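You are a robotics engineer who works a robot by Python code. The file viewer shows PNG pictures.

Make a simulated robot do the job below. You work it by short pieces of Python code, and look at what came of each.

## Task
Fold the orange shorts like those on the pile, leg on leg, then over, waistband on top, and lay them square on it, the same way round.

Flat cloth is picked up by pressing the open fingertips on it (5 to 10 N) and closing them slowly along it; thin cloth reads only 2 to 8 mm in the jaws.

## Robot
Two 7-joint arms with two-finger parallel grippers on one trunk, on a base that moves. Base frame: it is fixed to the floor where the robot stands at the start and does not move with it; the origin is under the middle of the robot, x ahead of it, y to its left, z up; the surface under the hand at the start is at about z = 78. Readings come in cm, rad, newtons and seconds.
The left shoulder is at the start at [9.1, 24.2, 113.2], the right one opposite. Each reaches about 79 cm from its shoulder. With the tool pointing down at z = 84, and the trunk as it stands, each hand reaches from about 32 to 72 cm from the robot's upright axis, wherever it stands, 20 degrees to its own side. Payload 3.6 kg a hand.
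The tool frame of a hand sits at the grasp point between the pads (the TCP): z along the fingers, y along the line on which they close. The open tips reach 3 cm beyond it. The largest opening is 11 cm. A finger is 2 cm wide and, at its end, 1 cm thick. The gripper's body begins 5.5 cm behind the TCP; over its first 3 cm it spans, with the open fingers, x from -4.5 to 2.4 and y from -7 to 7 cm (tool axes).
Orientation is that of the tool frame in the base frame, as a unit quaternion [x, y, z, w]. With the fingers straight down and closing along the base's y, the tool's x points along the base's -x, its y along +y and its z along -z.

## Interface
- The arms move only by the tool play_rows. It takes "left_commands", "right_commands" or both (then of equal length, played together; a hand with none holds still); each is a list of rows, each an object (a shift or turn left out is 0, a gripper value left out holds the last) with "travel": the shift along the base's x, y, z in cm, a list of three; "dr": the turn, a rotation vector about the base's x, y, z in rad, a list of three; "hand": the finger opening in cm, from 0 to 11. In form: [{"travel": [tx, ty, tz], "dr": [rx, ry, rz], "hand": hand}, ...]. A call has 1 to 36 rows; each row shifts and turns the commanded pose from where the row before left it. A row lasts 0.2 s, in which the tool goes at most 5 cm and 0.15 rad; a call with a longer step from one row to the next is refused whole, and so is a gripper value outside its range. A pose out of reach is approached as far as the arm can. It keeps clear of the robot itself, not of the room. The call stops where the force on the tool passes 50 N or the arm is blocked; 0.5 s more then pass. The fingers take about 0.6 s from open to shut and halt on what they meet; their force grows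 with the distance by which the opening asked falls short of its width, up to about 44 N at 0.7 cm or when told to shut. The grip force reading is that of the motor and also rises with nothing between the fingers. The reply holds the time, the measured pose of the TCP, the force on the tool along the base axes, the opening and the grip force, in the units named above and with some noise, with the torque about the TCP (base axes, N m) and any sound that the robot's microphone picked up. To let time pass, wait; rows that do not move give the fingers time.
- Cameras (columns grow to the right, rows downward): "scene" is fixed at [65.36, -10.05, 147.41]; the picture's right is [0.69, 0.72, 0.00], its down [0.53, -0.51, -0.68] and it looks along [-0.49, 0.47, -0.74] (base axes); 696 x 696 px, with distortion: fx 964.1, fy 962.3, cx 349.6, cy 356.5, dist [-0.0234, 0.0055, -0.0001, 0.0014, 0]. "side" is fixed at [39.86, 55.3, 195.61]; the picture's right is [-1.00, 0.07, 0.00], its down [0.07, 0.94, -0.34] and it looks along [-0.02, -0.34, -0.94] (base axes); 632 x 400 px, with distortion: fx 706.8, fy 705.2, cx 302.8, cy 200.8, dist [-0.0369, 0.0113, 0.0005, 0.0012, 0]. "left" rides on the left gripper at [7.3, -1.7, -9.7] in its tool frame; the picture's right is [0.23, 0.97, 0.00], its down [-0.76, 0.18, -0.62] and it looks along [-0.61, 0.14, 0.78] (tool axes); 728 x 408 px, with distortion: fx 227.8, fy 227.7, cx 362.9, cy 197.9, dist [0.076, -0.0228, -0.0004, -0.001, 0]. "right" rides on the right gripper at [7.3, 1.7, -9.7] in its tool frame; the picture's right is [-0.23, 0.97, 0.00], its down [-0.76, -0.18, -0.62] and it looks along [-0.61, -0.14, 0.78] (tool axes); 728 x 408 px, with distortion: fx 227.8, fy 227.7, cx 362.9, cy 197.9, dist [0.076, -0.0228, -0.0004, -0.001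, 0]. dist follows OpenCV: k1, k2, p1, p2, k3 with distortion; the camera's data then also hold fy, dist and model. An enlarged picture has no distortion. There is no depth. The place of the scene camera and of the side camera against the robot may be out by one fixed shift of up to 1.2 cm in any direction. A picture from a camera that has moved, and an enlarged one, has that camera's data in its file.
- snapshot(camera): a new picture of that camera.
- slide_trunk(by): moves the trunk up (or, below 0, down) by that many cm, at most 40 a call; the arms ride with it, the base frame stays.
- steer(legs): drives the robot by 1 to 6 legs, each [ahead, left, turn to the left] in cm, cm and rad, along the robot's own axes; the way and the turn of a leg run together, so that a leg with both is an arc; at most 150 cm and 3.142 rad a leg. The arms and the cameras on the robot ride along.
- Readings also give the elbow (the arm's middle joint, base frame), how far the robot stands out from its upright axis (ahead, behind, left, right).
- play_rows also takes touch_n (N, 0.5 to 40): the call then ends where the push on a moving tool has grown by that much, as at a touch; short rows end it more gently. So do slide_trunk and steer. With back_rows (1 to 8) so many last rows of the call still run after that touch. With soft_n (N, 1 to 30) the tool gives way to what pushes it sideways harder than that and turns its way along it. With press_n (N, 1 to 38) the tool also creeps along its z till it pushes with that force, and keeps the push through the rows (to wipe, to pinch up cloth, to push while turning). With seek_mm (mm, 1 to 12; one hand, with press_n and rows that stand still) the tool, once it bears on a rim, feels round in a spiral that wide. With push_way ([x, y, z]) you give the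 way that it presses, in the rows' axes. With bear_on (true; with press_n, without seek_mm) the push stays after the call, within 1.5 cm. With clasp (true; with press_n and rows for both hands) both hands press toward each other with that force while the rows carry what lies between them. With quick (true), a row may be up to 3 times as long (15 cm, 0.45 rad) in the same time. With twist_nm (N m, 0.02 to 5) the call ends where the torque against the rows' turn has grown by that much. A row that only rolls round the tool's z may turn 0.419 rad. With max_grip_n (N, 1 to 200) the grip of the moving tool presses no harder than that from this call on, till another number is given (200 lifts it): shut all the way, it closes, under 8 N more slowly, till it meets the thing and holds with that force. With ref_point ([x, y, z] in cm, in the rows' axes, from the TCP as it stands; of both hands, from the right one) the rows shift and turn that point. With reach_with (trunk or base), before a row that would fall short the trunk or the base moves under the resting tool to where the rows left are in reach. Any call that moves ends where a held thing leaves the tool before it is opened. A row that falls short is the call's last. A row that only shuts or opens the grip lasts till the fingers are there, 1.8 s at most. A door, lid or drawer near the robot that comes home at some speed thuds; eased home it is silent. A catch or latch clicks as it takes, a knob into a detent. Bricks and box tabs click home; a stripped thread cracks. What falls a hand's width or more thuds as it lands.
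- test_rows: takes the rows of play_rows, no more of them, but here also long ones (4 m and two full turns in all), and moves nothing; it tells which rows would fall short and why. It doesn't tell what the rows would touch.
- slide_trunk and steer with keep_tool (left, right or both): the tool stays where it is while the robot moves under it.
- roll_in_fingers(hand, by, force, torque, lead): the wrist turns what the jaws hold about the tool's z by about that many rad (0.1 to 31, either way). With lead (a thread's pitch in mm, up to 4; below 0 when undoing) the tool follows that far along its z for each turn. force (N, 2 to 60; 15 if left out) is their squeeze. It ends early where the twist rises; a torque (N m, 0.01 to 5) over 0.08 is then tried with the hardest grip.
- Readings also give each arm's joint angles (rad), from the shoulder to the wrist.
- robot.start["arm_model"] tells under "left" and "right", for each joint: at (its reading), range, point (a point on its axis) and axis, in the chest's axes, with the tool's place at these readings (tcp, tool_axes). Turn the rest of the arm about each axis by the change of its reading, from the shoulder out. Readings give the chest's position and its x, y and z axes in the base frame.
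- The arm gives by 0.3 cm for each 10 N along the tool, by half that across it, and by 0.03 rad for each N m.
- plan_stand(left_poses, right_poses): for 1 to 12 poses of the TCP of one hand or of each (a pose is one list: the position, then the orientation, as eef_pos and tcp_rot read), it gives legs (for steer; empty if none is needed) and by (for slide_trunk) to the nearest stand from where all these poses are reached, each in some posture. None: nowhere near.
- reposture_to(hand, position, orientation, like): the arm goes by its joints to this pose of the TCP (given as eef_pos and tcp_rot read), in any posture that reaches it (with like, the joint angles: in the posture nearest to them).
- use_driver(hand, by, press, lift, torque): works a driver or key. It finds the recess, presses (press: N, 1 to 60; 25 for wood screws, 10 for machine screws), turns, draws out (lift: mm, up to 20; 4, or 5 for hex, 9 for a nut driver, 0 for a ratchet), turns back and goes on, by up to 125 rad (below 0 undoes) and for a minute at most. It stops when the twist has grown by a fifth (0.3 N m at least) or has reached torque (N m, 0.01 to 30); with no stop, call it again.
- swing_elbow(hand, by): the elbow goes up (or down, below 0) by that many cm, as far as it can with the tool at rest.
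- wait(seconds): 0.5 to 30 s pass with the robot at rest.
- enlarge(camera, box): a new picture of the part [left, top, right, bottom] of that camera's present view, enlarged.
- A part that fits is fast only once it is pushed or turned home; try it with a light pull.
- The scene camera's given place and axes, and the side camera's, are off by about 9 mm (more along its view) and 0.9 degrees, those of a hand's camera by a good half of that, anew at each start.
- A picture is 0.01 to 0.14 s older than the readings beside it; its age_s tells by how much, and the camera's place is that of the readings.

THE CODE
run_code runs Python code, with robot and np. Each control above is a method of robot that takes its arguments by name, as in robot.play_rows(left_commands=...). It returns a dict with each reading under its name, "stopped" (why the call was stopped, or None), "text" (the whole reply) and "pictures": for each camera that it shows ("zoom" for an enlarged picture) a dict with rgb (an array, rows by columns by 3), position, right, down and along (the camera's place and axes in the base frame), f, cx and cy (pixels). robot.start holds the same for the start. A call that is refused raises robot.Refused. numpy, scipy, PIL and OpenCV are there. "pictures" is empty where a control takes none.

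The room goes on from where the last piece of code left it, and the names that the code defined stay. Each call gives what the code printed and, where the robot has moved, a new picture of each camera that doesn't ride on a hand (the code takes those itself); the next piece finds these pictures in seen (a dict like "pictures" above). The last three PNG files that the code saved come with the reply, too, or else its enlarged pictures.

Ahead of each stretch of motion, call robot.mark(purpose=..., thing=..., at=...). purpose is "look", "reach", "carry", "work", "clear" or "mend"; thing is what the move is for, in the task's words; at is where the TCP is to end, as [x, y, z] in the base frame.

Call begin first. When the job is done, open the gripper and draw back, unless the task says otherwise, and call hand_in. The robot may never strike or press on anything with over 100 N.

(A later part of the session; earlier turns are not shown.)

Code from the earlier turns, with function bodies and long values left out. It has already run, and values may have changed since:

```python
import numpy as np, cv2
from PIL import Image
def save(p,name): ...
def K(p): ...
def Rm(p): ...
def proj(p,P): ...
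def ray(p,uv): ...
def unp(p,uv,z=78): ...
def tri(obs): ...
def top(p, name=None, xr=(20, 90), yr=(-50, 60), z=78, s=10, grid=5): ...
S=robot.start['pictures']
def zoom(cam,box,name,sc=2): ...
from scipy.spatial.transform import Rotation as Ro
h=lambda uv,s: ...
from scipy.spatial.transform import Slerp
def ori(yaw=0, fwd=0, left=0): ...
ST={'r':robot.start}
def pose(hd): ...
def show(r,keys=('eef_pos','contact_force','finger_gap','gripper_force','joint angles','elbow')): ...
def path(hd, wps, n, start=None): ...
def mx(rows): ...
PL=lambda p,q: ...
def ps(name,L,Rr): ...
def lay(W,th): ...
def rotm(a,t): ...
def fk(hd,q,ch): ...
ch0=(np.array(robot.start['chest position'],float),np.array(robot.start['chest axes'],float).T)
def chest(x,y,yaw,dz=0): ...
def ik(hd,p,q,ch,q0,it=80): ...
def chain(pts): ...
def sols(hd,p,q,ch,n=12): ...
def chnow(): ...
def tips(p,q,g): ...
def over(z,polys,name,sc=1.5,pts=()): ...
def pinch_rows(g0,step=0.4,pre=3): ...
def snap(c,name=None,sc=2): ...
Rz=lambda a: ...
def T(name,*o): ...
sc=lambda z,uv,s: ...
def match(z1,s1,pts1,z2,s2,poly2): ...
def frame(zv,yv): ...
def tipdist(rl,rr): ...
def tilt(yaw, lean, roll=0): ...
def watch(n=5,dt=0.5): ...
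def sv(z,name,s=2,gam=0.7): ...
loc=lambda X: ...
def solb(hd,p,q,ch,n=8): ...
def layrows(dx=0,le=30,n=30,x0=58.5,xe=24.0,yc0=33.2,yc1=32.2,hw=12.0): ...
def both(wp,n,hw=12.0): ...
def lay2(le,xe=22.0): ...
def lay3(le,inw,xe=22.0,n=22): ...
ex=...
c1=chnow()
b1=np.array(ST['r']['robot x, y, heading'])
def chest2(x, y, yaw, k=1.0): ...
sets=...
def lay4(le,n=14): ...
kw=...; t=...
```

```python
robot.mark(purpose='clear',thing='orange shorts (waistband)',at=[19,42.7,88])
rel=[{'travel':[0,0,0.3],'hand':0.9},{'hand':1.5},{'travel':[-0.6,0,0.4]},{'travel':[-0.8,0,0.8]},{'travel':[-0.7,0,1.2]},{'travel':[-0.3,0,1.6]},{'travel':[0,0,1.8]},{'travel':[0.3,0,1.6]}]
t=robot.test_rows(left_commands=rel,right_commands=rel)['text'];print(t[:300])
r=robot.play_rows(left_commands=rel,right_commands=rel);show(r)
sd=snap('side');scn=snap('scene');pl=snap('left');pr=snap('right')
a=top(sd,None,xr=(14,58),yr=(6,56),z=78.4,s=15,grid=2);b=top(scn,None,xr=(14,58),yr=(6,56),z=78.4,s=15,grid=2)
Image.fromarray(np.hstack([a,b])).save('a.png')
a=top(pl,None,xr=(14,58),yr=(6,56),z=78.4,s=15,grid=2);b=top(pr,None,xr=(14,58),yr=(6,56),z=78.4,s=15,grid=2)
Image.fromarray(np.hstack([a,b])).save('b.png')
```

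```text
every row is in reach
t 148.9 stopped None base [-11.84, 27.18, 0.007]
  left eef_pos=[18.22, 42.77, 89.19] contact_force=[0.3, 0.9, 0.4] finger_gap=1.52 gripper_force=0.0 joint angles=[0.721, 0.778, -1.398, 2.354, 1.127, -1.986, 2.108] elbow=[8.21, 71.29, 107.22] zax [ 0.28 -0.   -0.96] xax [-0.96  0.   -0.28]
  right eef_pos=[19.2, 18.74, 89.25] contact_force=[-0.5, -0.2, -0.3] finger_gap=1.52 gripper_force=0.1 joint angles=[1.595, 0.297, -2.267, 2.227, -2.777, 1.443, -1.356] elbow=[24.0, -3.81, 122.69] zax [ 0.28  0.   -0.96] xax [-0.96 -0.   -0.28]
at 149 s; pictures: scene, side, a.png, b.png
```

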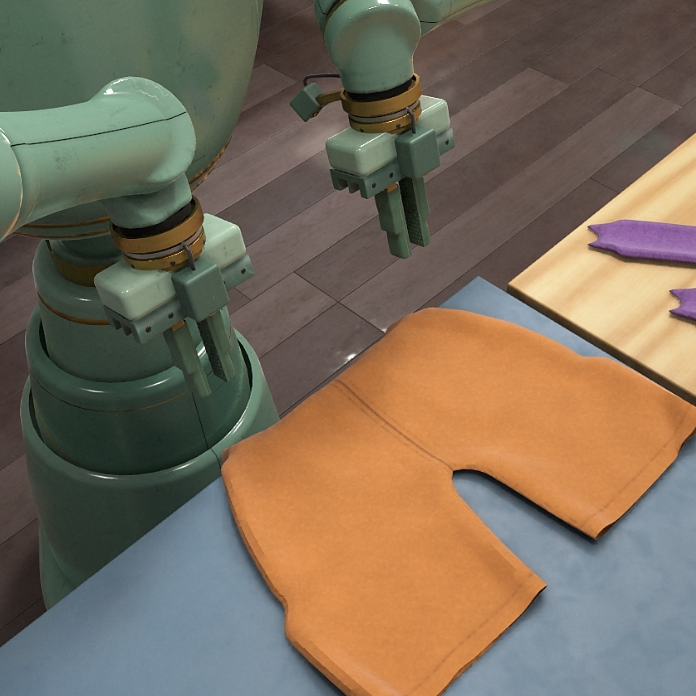

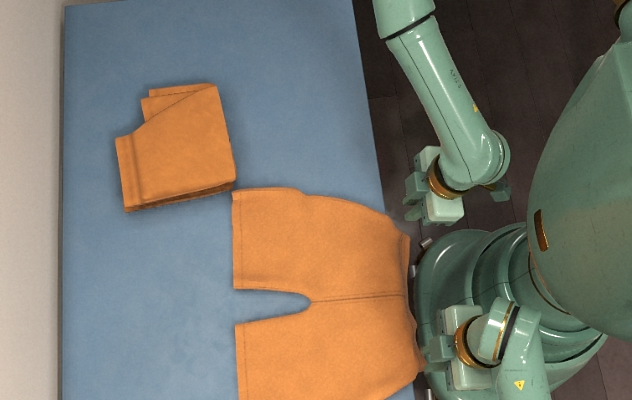

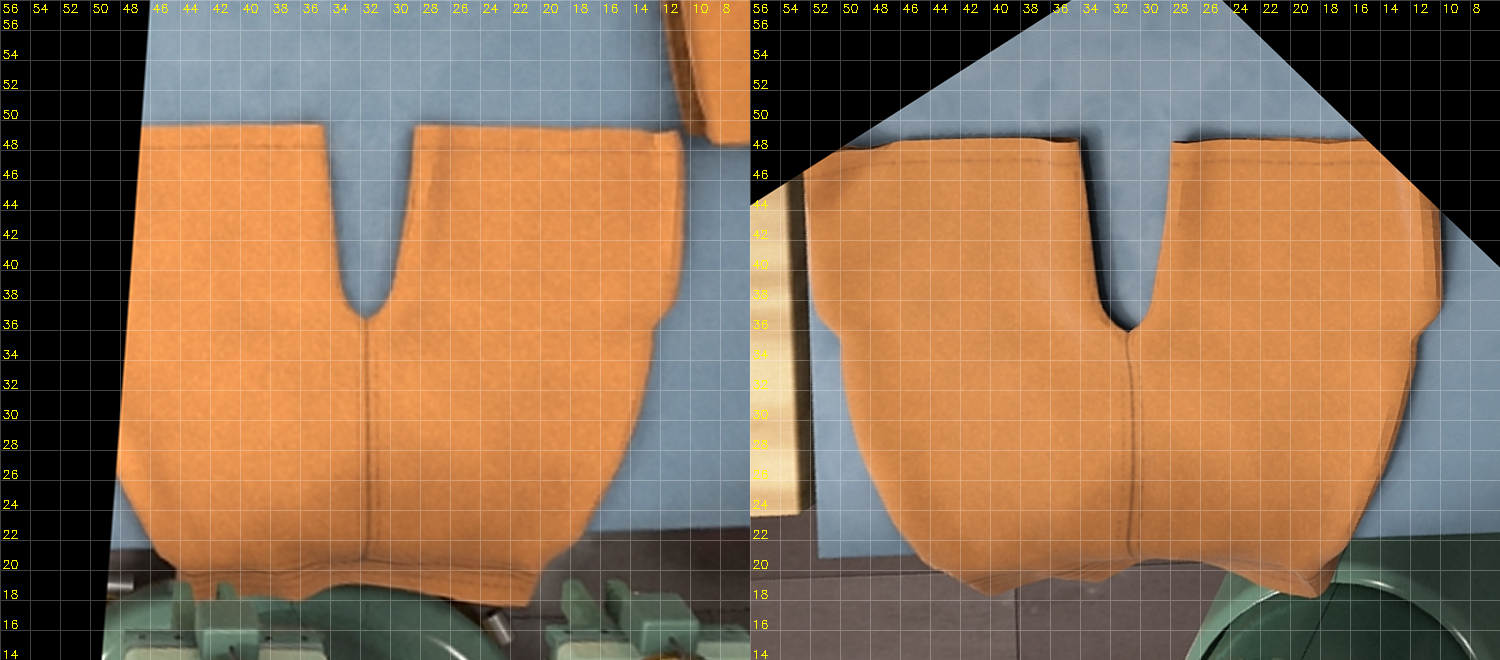

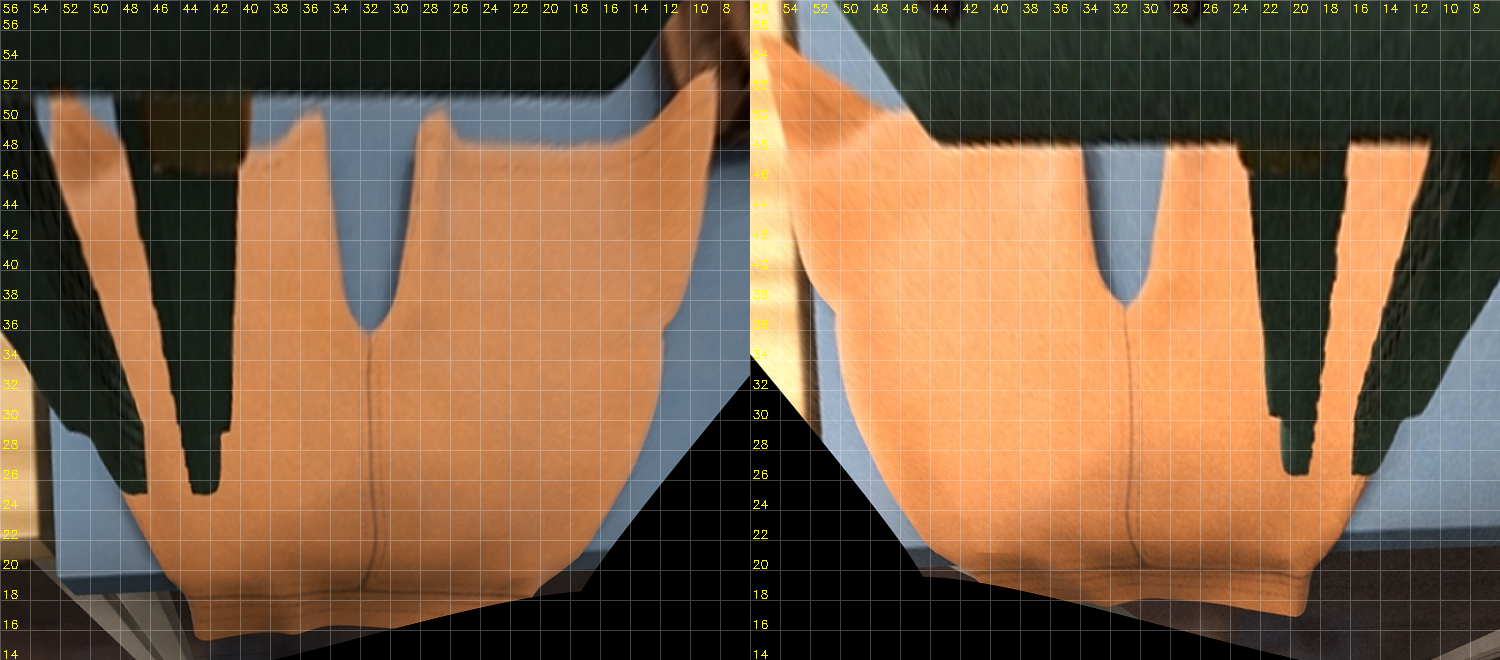

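```python
n=12
rl=path('left',[(0.5,(32,49,99),None,None),(1,(45.5,50.5,104),ori(0,0),3.6)],n)
rr=path('right',[(0.5,(23,30,98),None,None),(1,(25,45.5,104),ori(20,0),3.6)],n)
t=robot.test_rows(left_commands=rl,right_commands=rr)['text'];print(t[:300],mx(rl),mx(rr))
if 'every' in t:
    robot.mark(purpose='reach',thing='orange shorts (left side seam)',at=[45.5,50.5,81])
    r=robot.play_rows(left_commands=rl,right_commands=rr);show(r)
    pl0=snap('left');pr0=snap('right')
    r=robot.slide_trunk(by=-16);show(r);print(r['chest position'])
    za=zoom('left',[230,20,500,240],'a.png',1.5);zb=zoom('right',[230,20,500,240],'b.png',1.5)
```

```text
every row is in reach (np.float64(3.43), np.float64(0.029)) (np.float64(3.25), np.float64(0.046))
t 153.7 stopped None base [-11.84, 27.18, 0.007]
  left eef_pos=[45.52, 50.43, 104.03] contact_force=[-0.2, 0.3, 1.2] finger_gap=3.6 gripper_force=0.0 joint angles=[1.361, 0.532, -1.15, 1.251, 1.993, -2.161, 1.386] elbow=[20.89, 65.0, 119.31] zax [-0.  0. -1.] xax [-1.  0.  0.]
  right eef_pos=[25.01, 45.51, 104.01] contact_force=[-0.3, 0.1, 0.0] finger_gap=3.62 gripper_force=0.1 joint angles=[1.787, -0.386, -1.829, 1.199, -1.817, 1.593, -2.417] elbow=[21.31, 17.51, 129.18] zax [ 0.   -0.01 -1.  ] xax [-0.94 -0.34  0.  ]
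t 156.2 stopped None base [-11.84, 27.18, 0.007]
  left eef_pos=[45.53, 50.45, 88.14] contact_force=[0.0, 0.1, 0.5] finger_gap=3.6 gripper_force=0.1 joint angles=[1.635, 0.709, -1.414, 1.55, 2.094, -1.974, 1.473] elbow=[23.9, 69.59, 106.3] zax [-0. -0. -1.] xax [-1.  0.  0.]
  right eef_pos=[25.02, 45.46, 88.05] contact_force=[0.0, -0.3, 0.0] finger_gap=3.62 gripper_force=0.1 joint angles=[2.047, -0.401, -1.878, 1.389, -1.684, 1.459, -2.206] elbow=[25.81, 17.9, 116.0] zax [ 0. -0. -1.] xax [-0.94 -0.34 -0.  ]
[-3.18, 27.28, 110.54]
at 156 s; pictures: scene, side, a.png, b.png
```

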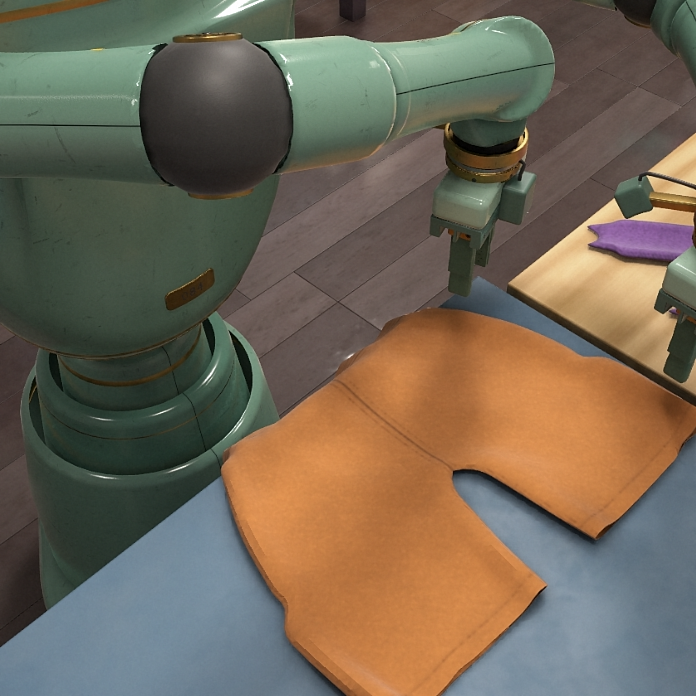

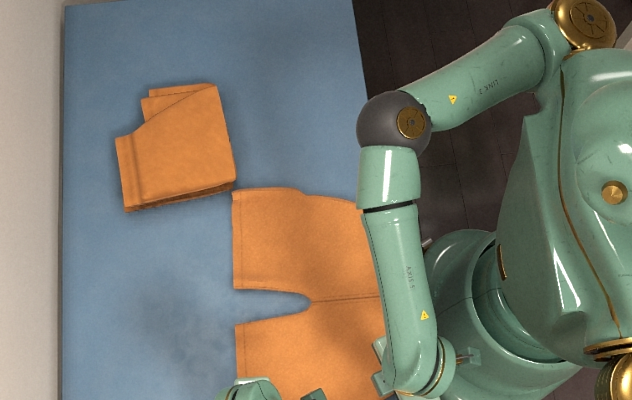

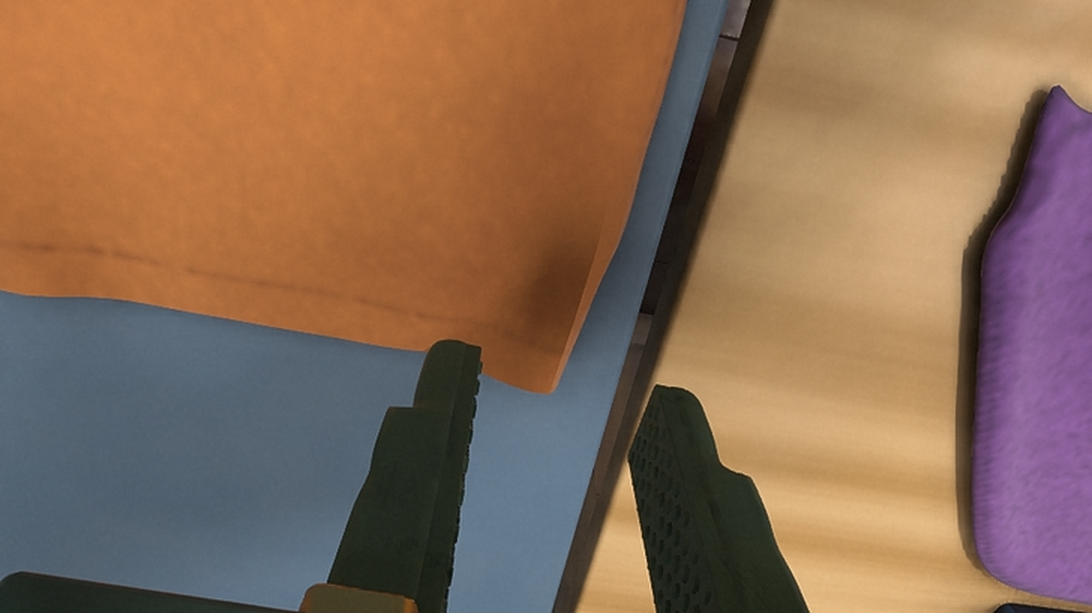

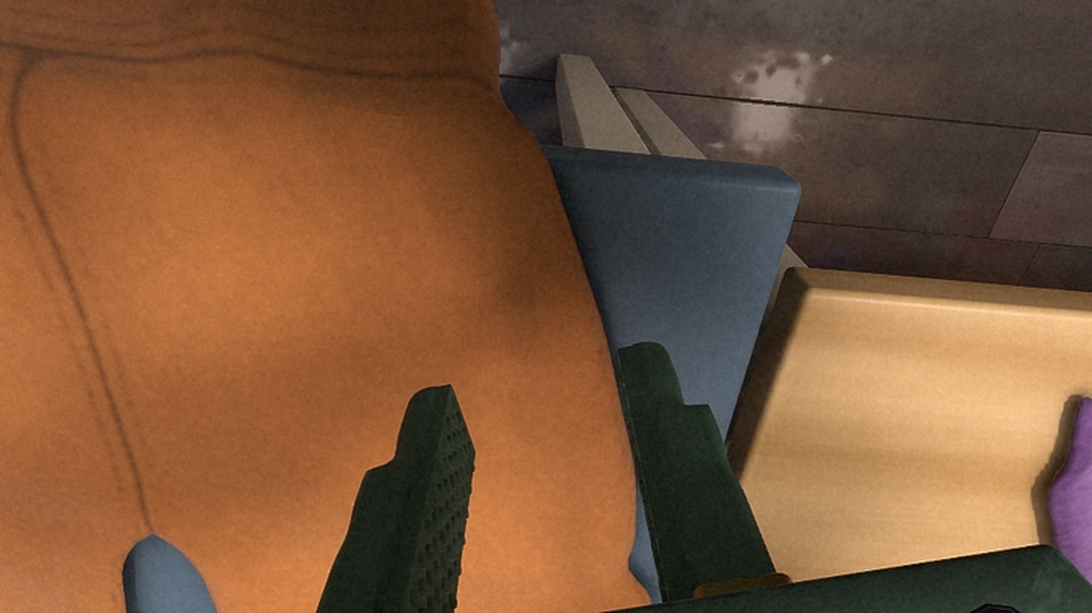

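```python
def shift_for(z,hd,obs,s):
    p,q=pose(hd);g=ST['r'][hd+'_finger_gap']/2+0.12
    P=p+q.apply([[1,-g,3],[1,g,3]]);d=np.array([h(o,s) for o in obs])-proj(z,P);print(hd,d);return d.mean(0)
def cor(z,d):
    z=dict(z);z['cx']+=d[0];z['cy']+=d[1];return z
zaL=cor(za,shift_for(za,'left',[(481,346),(658,385)],1.5));zbR=cor(zb,shift_for(zb,'right',[(451,385),(618,349)],1.5))
pL,qL_=pose('left');pR,qR_=pose('right')
over(zaL,[(t,(255,255,0)) for t in tips(pL,qL_,3.84)]+[(t,(0,255,255)) for t in tips((45.3,50.3,81),qL_,3.84)],'a.png')
over(zbR,[(t,(255,255,0)) for t in tips(pR,qR_,3.84)]+[(t,(0,255,255)) for t in tips((24.3,45.3,81.2),qR_,3.84)],'b.png')
for uv in [(555,390),(590,300),(620,240),(645,160),(670,60)]: print('L edge',unp(zaL,h(uv,1.5),78.4),unp(zaL,h(uv,1.5),79.2))
for uv in [(636,320),(680,170)]: print('table edge',unp(zaL,h(uv,1.5),77.7))
for uv in [(668,320),(715,170)]: print('wood edge',unp(zaL,h(uv,1.5),77.7),unp(zaL,h(uv,1.5),79))
for uv in [(548,160),(575,235),(600,310),(622,400)]: print('R edge',unp(zbR,h(uv,1.5),78.6))
print('table corner',unp(zbR,h((797,192),1.5),78),tri([(zbR,h((797,192),1.5)),(S['scene'],(478,277))]),'wood',tri([(zbR,h((806,288),1.5)),(S['scene'],(509,286))]))
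```

```text
left [[13.    1.33]
 [15.41  2.81]]
right [[ 0.57  4.65]
 [-4.77  5.25]]
L edge [48.86 51.01 78.4 ] [48.42 50.92 79.2 ]
L edge [45.56 51.36 78.4 ] [45.26 51.26 79.2 ]
L edge [43.62 51.76 78.4 ] [43.4  51.63 79.2 ]
L edge [41.44 51.82 78.4 ] [41.31 51.7  79.2 ]
L edge [39.14 51.74 78.4 ] [39.1  51.62 79.2 ]
table edge [46.13 53.08 77.7 ]
table edge [41.58 52.97 77.7 ]
wood edge [45.9 54.1 77.7] [45.4  53.75 79.  ]
wood edge [41.35 53.93 77.7 ] [41.15 53.6  79.  ]
R edge [21.34 45.14 78.6 ]
R edge [23.15 46.16 78.6 ]
R edge [25.25 47.26 78.6 ]
R edge [28.25 48.56 78.6 ]
table corner [21.41 52.22 78.  ] (array([21.11, 51.66, 78.47]), [0.39097015003665037, 0.3909701500366436]) wood (array([23.89, 53.26, 77.97]), [0.2541308442783945, 0.2541308442783816])
at 156 s; pictures: a.png, b.png
```

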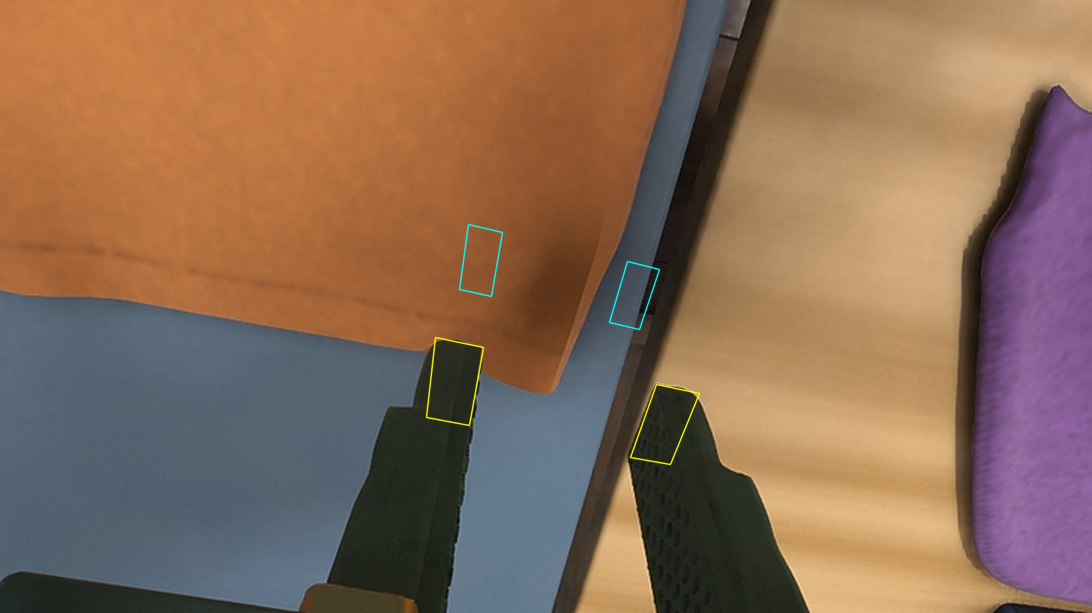

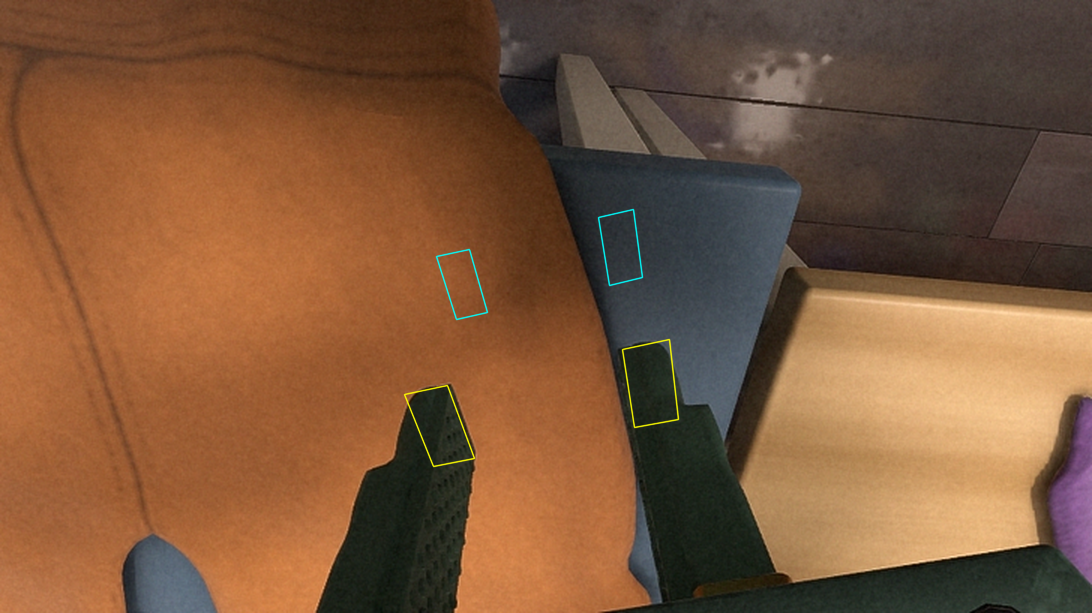

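```python
qL1=ori(0,0,-3);qR1=Rz(25)*ori(0,0,-3)
rl=path('left',[(1,np.array([45.7,50.15,79.1])-qL1.apply([0,0,3]),qL1,3.4)],5)
rr=path('right',[(1,np.array([23.9,45.05,79.3])-qR1.apply([0,0,3]),qR1,3.4)],5)
t=robot.test_rows(left_commands=rl,right_commands=rr)['text'];print(t[:300])
if 'every' in t:
    r=robot.play_rows(left_commands=rl,right_commands=rr);show(r,('eef_pos','contact_force'))
    pr_=pinch_rows(3.4,0.35,8)
    r=robot.play_rows(left_commands=pr_,right_commands=pr_,press_n=7);show(r)
    za=zoom('left',[270,70,450,210],'a.png',1.3);zb=zoom('right',[270,70,450,210],'b.png',1.3)
```

```text
every row is in reach
t 157.7 stopped None base [-11.84, 27.18, 0.007]
  left eef_pos=[45.7, 50.23, 81.98] contact_force=[-0.3, 0.5, 1.1] zax [ 0.   -0.05 -1.  ] xax [-1. -0. -0.]
  right eef_pos=[23.89, 45.23, 82.26] contact_force=[0.4, -0.2, 0.2] zax [ 0.02 -0.05 -1.  ] xax [-0.91 -0.42  0.  ]
t 166.5 stopped None base [-11.83, 27.18, 0.007]
  left eef_pos=[45.71, 50.22, 80.71] contact_force=[-1.5, 0.6, 6.2] finger_gap=0.36 gripper_force=13.1 joint angles=[1.459, 0.693, -1.377, 1.485, 1.904, -1.785, 1.323] elbow=[23.09, 69.19, 101.9] zax [ 0.   -0.05 -1.  ] xax [-1.  0. -0.]
  right eef_pos=[23.87, 45.16, 81.32] contact_force=[1.8, 0.8, 8.9] finger_gap=0.26 gripper_force=23.4 joint angles=[1.752, -0.414, -1.857, 1.353, -2.056, 1.616, -2.276] elbow=[26.1, 18.3, 107.9] zax [ 0.03 -0.05 -1.  ] xax [-0.91 -0.42 -0.  ]
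at 167 s; pictures: scene, side, a.png, b.png
```

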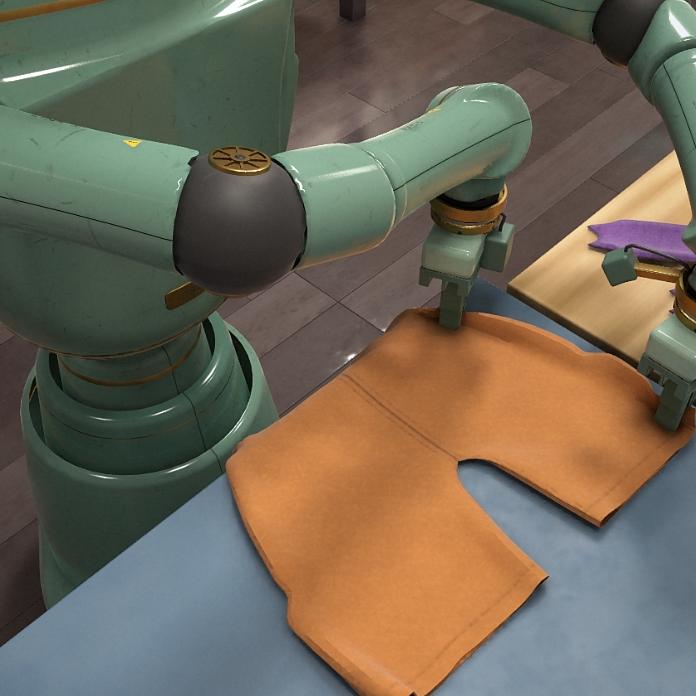

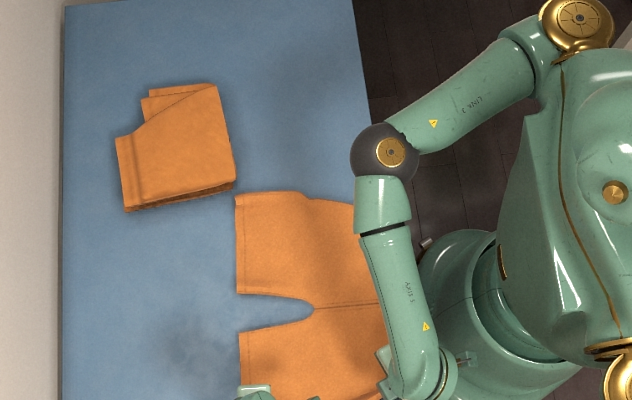

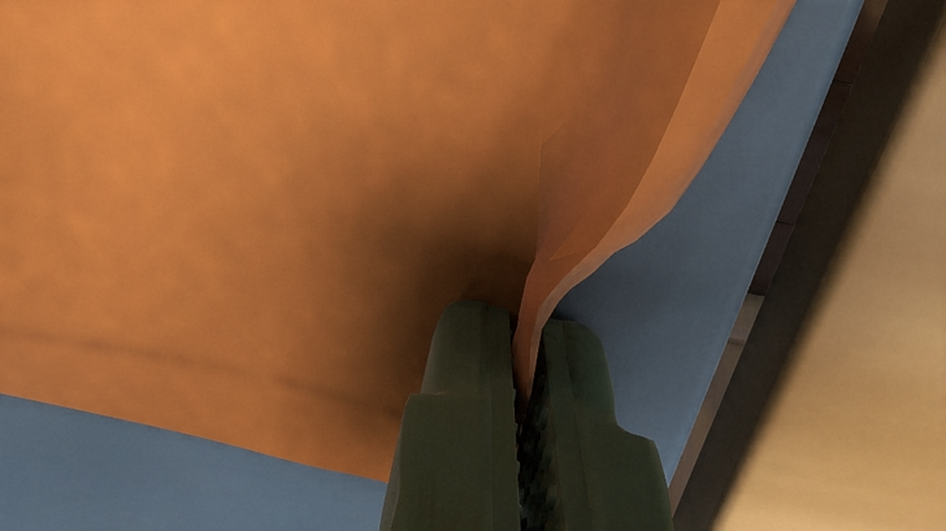

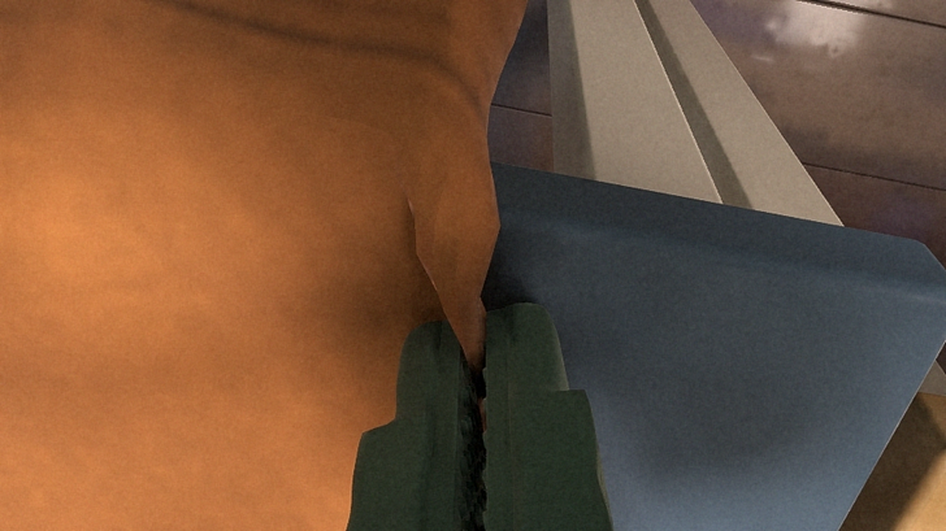

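```python
sd=snap('side');scn=snap('scene');pl=snap('left');pr=snap('right')
dL=np.array([14.2,2.1])*227.8/za['f']*(za['f']/zaL['f']);dR=np.array([-2.1,5.0])*227.8/zbR['f'];dL=np.array([14.2,2.1])*227.8/zaL['f'];print(dL,dR)
a=top(sd,None,xr=(14,58),yr=(6,56),z=78.4,s=15,grid=2);b=top(scn,None,xr=(14,58),yr=(6,56),z=78.4,s=15,grid=2)
Image.fromarray(np.hstack([a,b])).save('a.png')
a=top(cor(pl,dL),None,xr=(14,58),yr=(6,56),z=78.2,s=15,grid=2);b=top(cor(pr,dR),None,xr=(14,58),yr=(6,56),z=78.7,s=15,grid=2)
Image.fromarray(np.hstack([a,b])).save('b.png')
for hd in('left','right'):
    p,q=pose(hd);print(hd,p+q.apply([0,0,3]),p+q.apply([0,-1.15,2.7]))
```

```text
[7.42 1.1 ] [-1.1   2.61]
left [45.72 50.06 77.71] [45.71 48.93 78.08]
right [23.95 45.02 78.32] [24.42 43.99 78.69]
at 167 s; pictures: a.png, b.png
```

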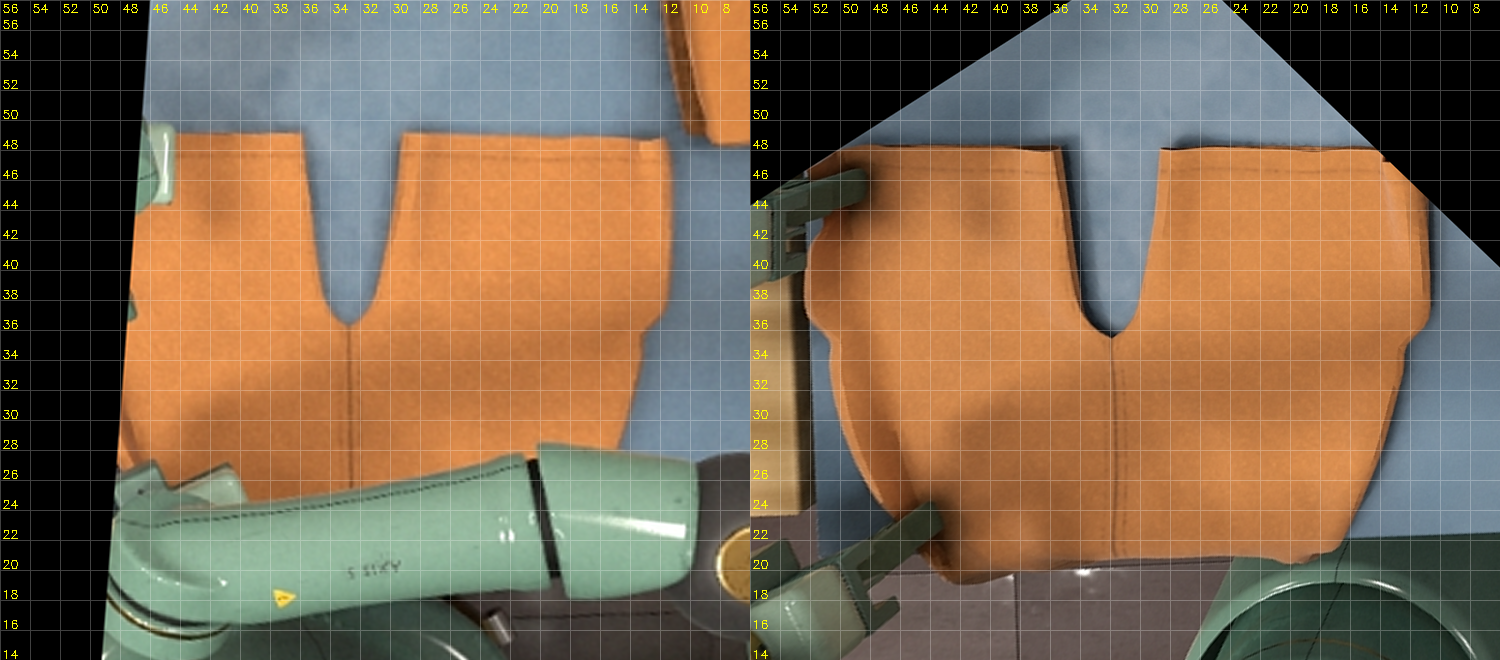

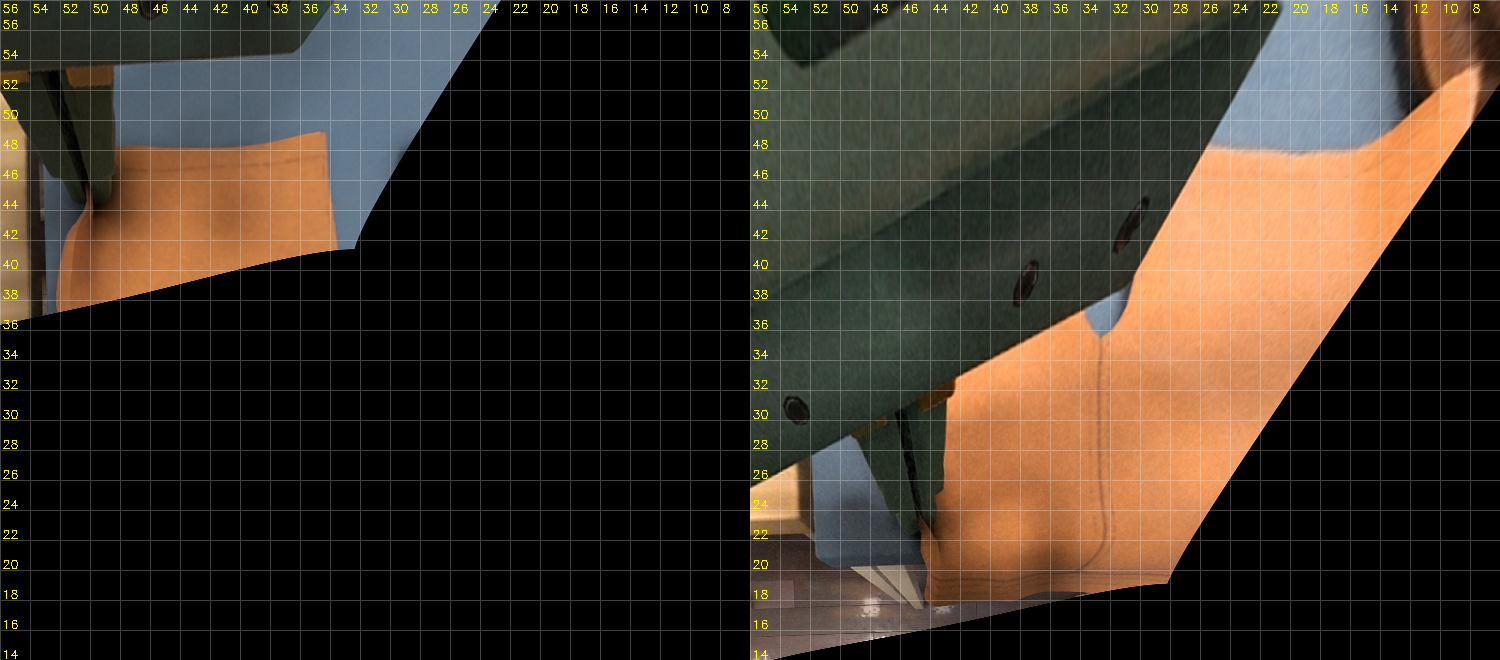

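```python
def flip(hd,yc,qe,zend=2.6,n=24,dx=0,frac=1.0):
    p,q=pose(hd);t0=p+q.apply([0,0,3]);r_=t0[1]-yc
    S_=Slerp([0,1],Ro.concatenate([q,qe]));W=[]
    for u,a,b in [(0.1,0.93,0.17),(0.28,0.56,0.55),(0.5,0.02,0.86),(0.72,-0.56,0.62),(0.9,-0.88,0.3),(1,-0.965,None)]:
        qq=S_(u);z=zend if b is None else max(b*r_,zend+0.6 if u>0.8 else 0)
        W.append((u,np.array([t0[0]+dx*u,yc+a*r_,t0[2]+z])-qq.apply([0,0,3]),qq,None))
    rows=path(hd,W,n)
    for r0 in rows: r0['hand']=0.0
    return rows
for fl,ll in [(0,0),(8,0),(15,0),(22,0)]:
    rl=flip('left',32.4,ori(0,fl,ll),3.0);print('L',fl,ll,robot.test_rows(left_commands=rl)['text'][:160],mx(rl))
for ll in (25,15,0):
    rr=flip('right',32.4,Rz(-22)*ori(0,0,ll),2.4);print('R',ll,robot.test_rows(right_commands=rr)['text'][:160],mx(rr))
```

```text
L 0 0 left hand would fall short: row 20, 21, 22, 23, 24 (row 20: the arm would meet the other arm; short by 0.8 cm and 0.0 rad; the last pose is in reach with the tr (np.float64(2.75), np.float64(0.003))
L 8 0 left hand would fall short: row 23 (row 23: the arm would meet the other arm; short by 0.8 cm and 0.0 rad; the last pose is in reach with the trunk moved by -10 (np.float64(2.75), np.float64(0.008))
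L 15 0 every row is in reach (np.float64(2.75), np.float64(0.014))
L 22 0 left hand would fall short: row 23, 24 (row 23: the arm would meet the other arm; short by 0.4 cm and 0.0 rad; the last pose is in reach with the trunk moved by (np.float64(2.76), np.float64(0.02))
R 25 every row is in reach (np.float64(2.03), np.float64(0.049))
R 15 every row is in reach (np.float64(2.0), np.float64(0.045))
R 0 every row is in reach (np.float64(1.97), np.float64(0.042))
at 167 s; pictures: scene, side
```

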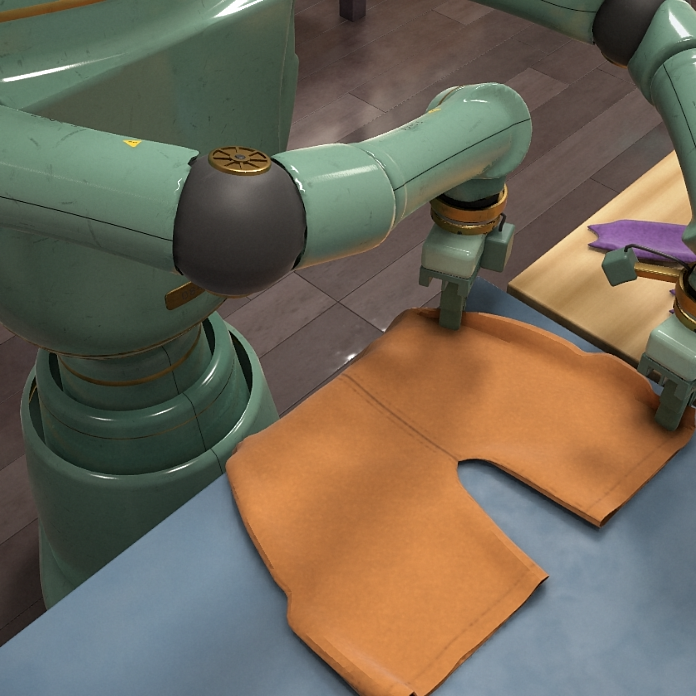

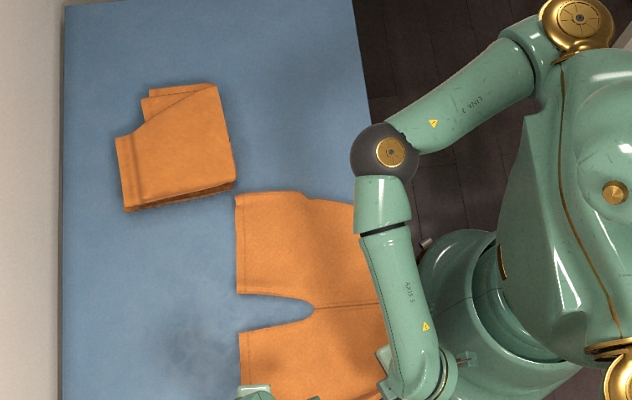

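```python
ok=False
for fl,lr,fr in [(0,25,0),(8,25,0),(8,25,10),(15,25,10),(15,30,15),(8,35,10),(20,35,15)]:
    rl=flip('left',32.4,ori(0,fl,0),3.0);rr=flip('right',32.4,Rz(-22)*ori(0,fr,lr),2.4)
    t=robot.test_rows(left_commands=rl,right_commands=rr)['text'];print(fl,lr,fr,t[:300].replace('\n',' '))
    if 'every' in t: ok=True;break
if ok:
    print(tipdist(rl,rr))
    robot.mark(purpose='work',thing='orange shorts (fold leg on leg)',at=[45.7,15.3,83.7])
    r=robot.play_rows(left_commands=rl,right_commands=rr);show(r)
    sd=snap('side');scn=snap('scene');pl=snap('left');pr=snap('right')
    Image.fromarray(np.vstack([pl['rgb'],pr['rgb']])).resize((1092,1224),Image.LANCZOS).save('a.png')
```

```text
0 25 0 every row is in reach
[22.39 22.36 22.32 22.27 22.2  22.12 22.05 22.   21.98 21.97 21.98 21.99 21.98 21.98 22.   22.04 22.08 22.14 22.19 22.25 22.29 22.33 22.37 22.39]
t 171.8 stopped None base [-11.84, 27.18, 0.007]
  left eef_pos=[45.6, 15.5, 83.48] contact_force=[-0.1, 0.1, 1.0] finger_gap=0.28 gripper_force=9.5 joint angles=[1.63, -0.398, -1.538, 0.527, 1.957, -1.784, 1.484] elbow=[25.91, 36.69, 105.49] zax [ 0.01 -0.   -1.  ] xax [-1.   -0.   -0.01]
  right eef_pos=[23.55, 19.07, 83.11] contact_force=[-0.2, -0.1, -0.5] finger_gap=0.24 gripper_force=23.4 joint angles=[1.491, 0.805, -1.684, 2.473, -2.58, 1.361, -1.405] elbow=[21.31, -17.3, 102.52] zax [ 0.16  0.4  -0.91] xax [-0.93  0.37  0.  ]
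at 172 s; pictures: scene, side, a.png
```

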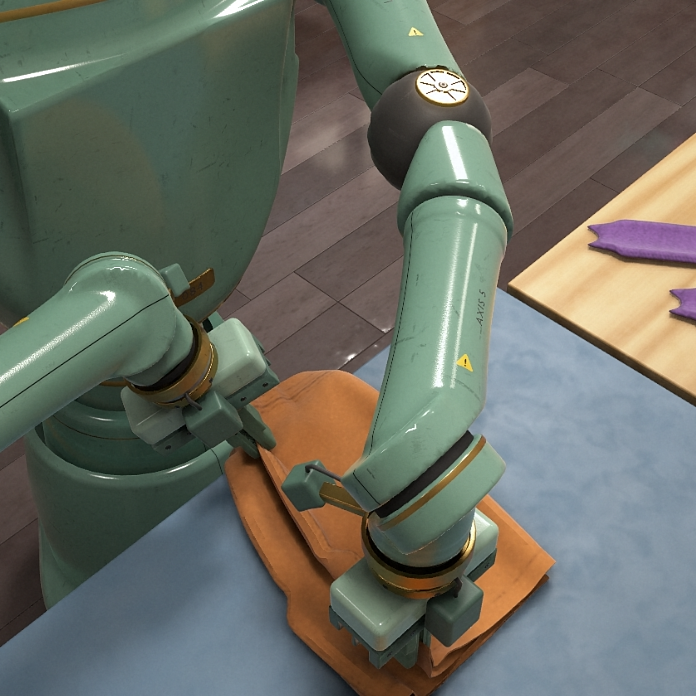

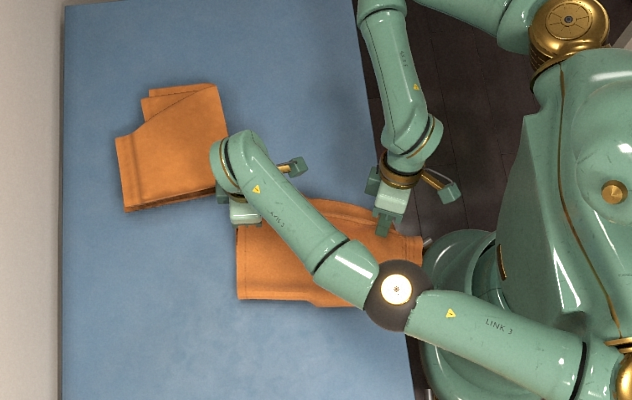

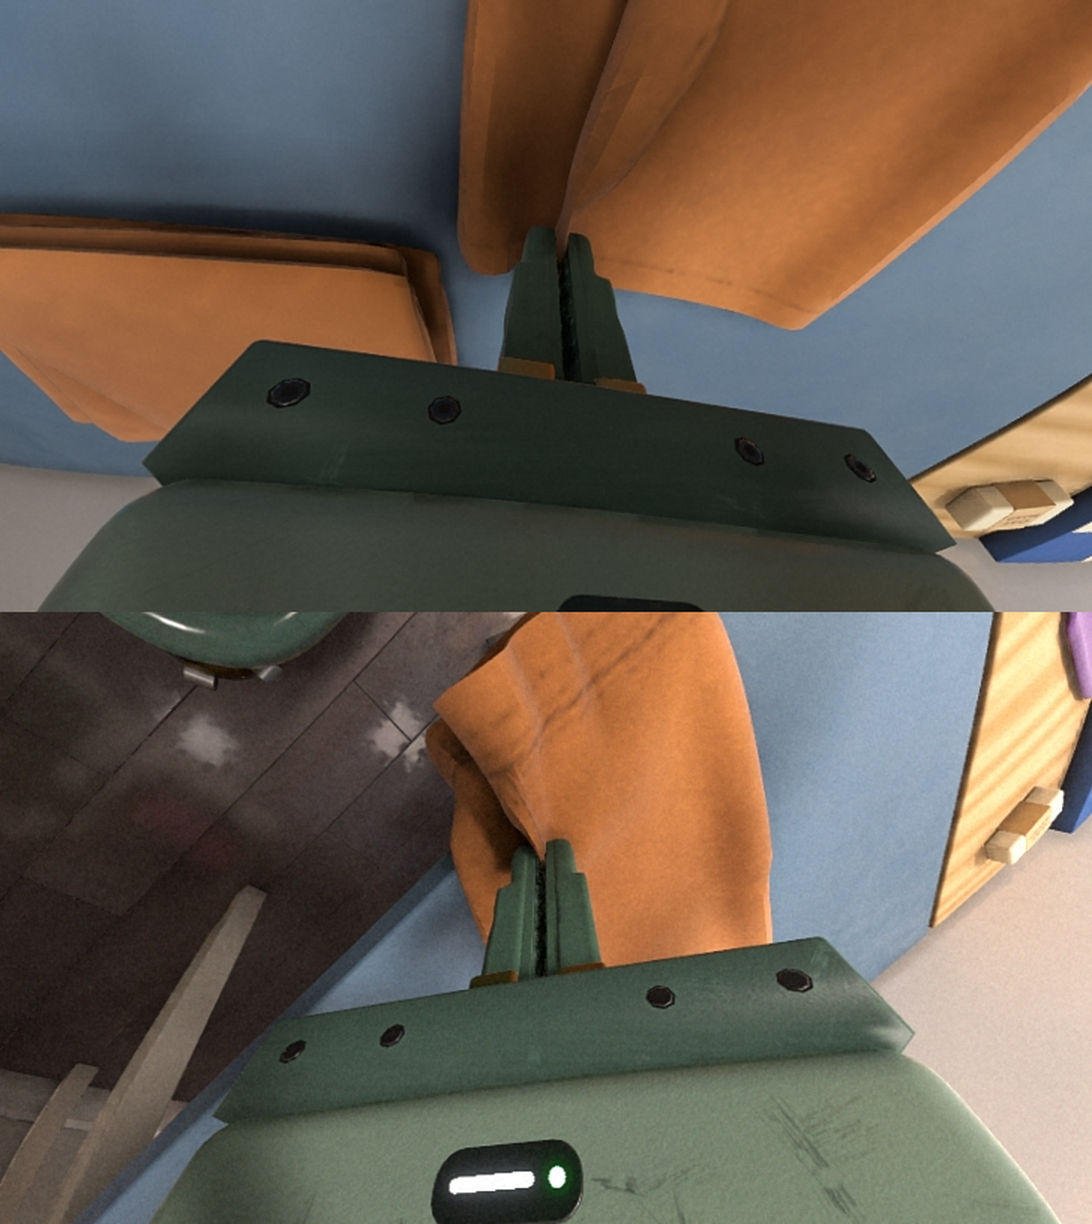

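```python
za=zoom('scene',[210,350,570,696],'a.png',1.7)
zb=zoom('side',[225,180,435,320],'b.png',2)
```

```text
at 172 s; pictures: a.png, b.png
```

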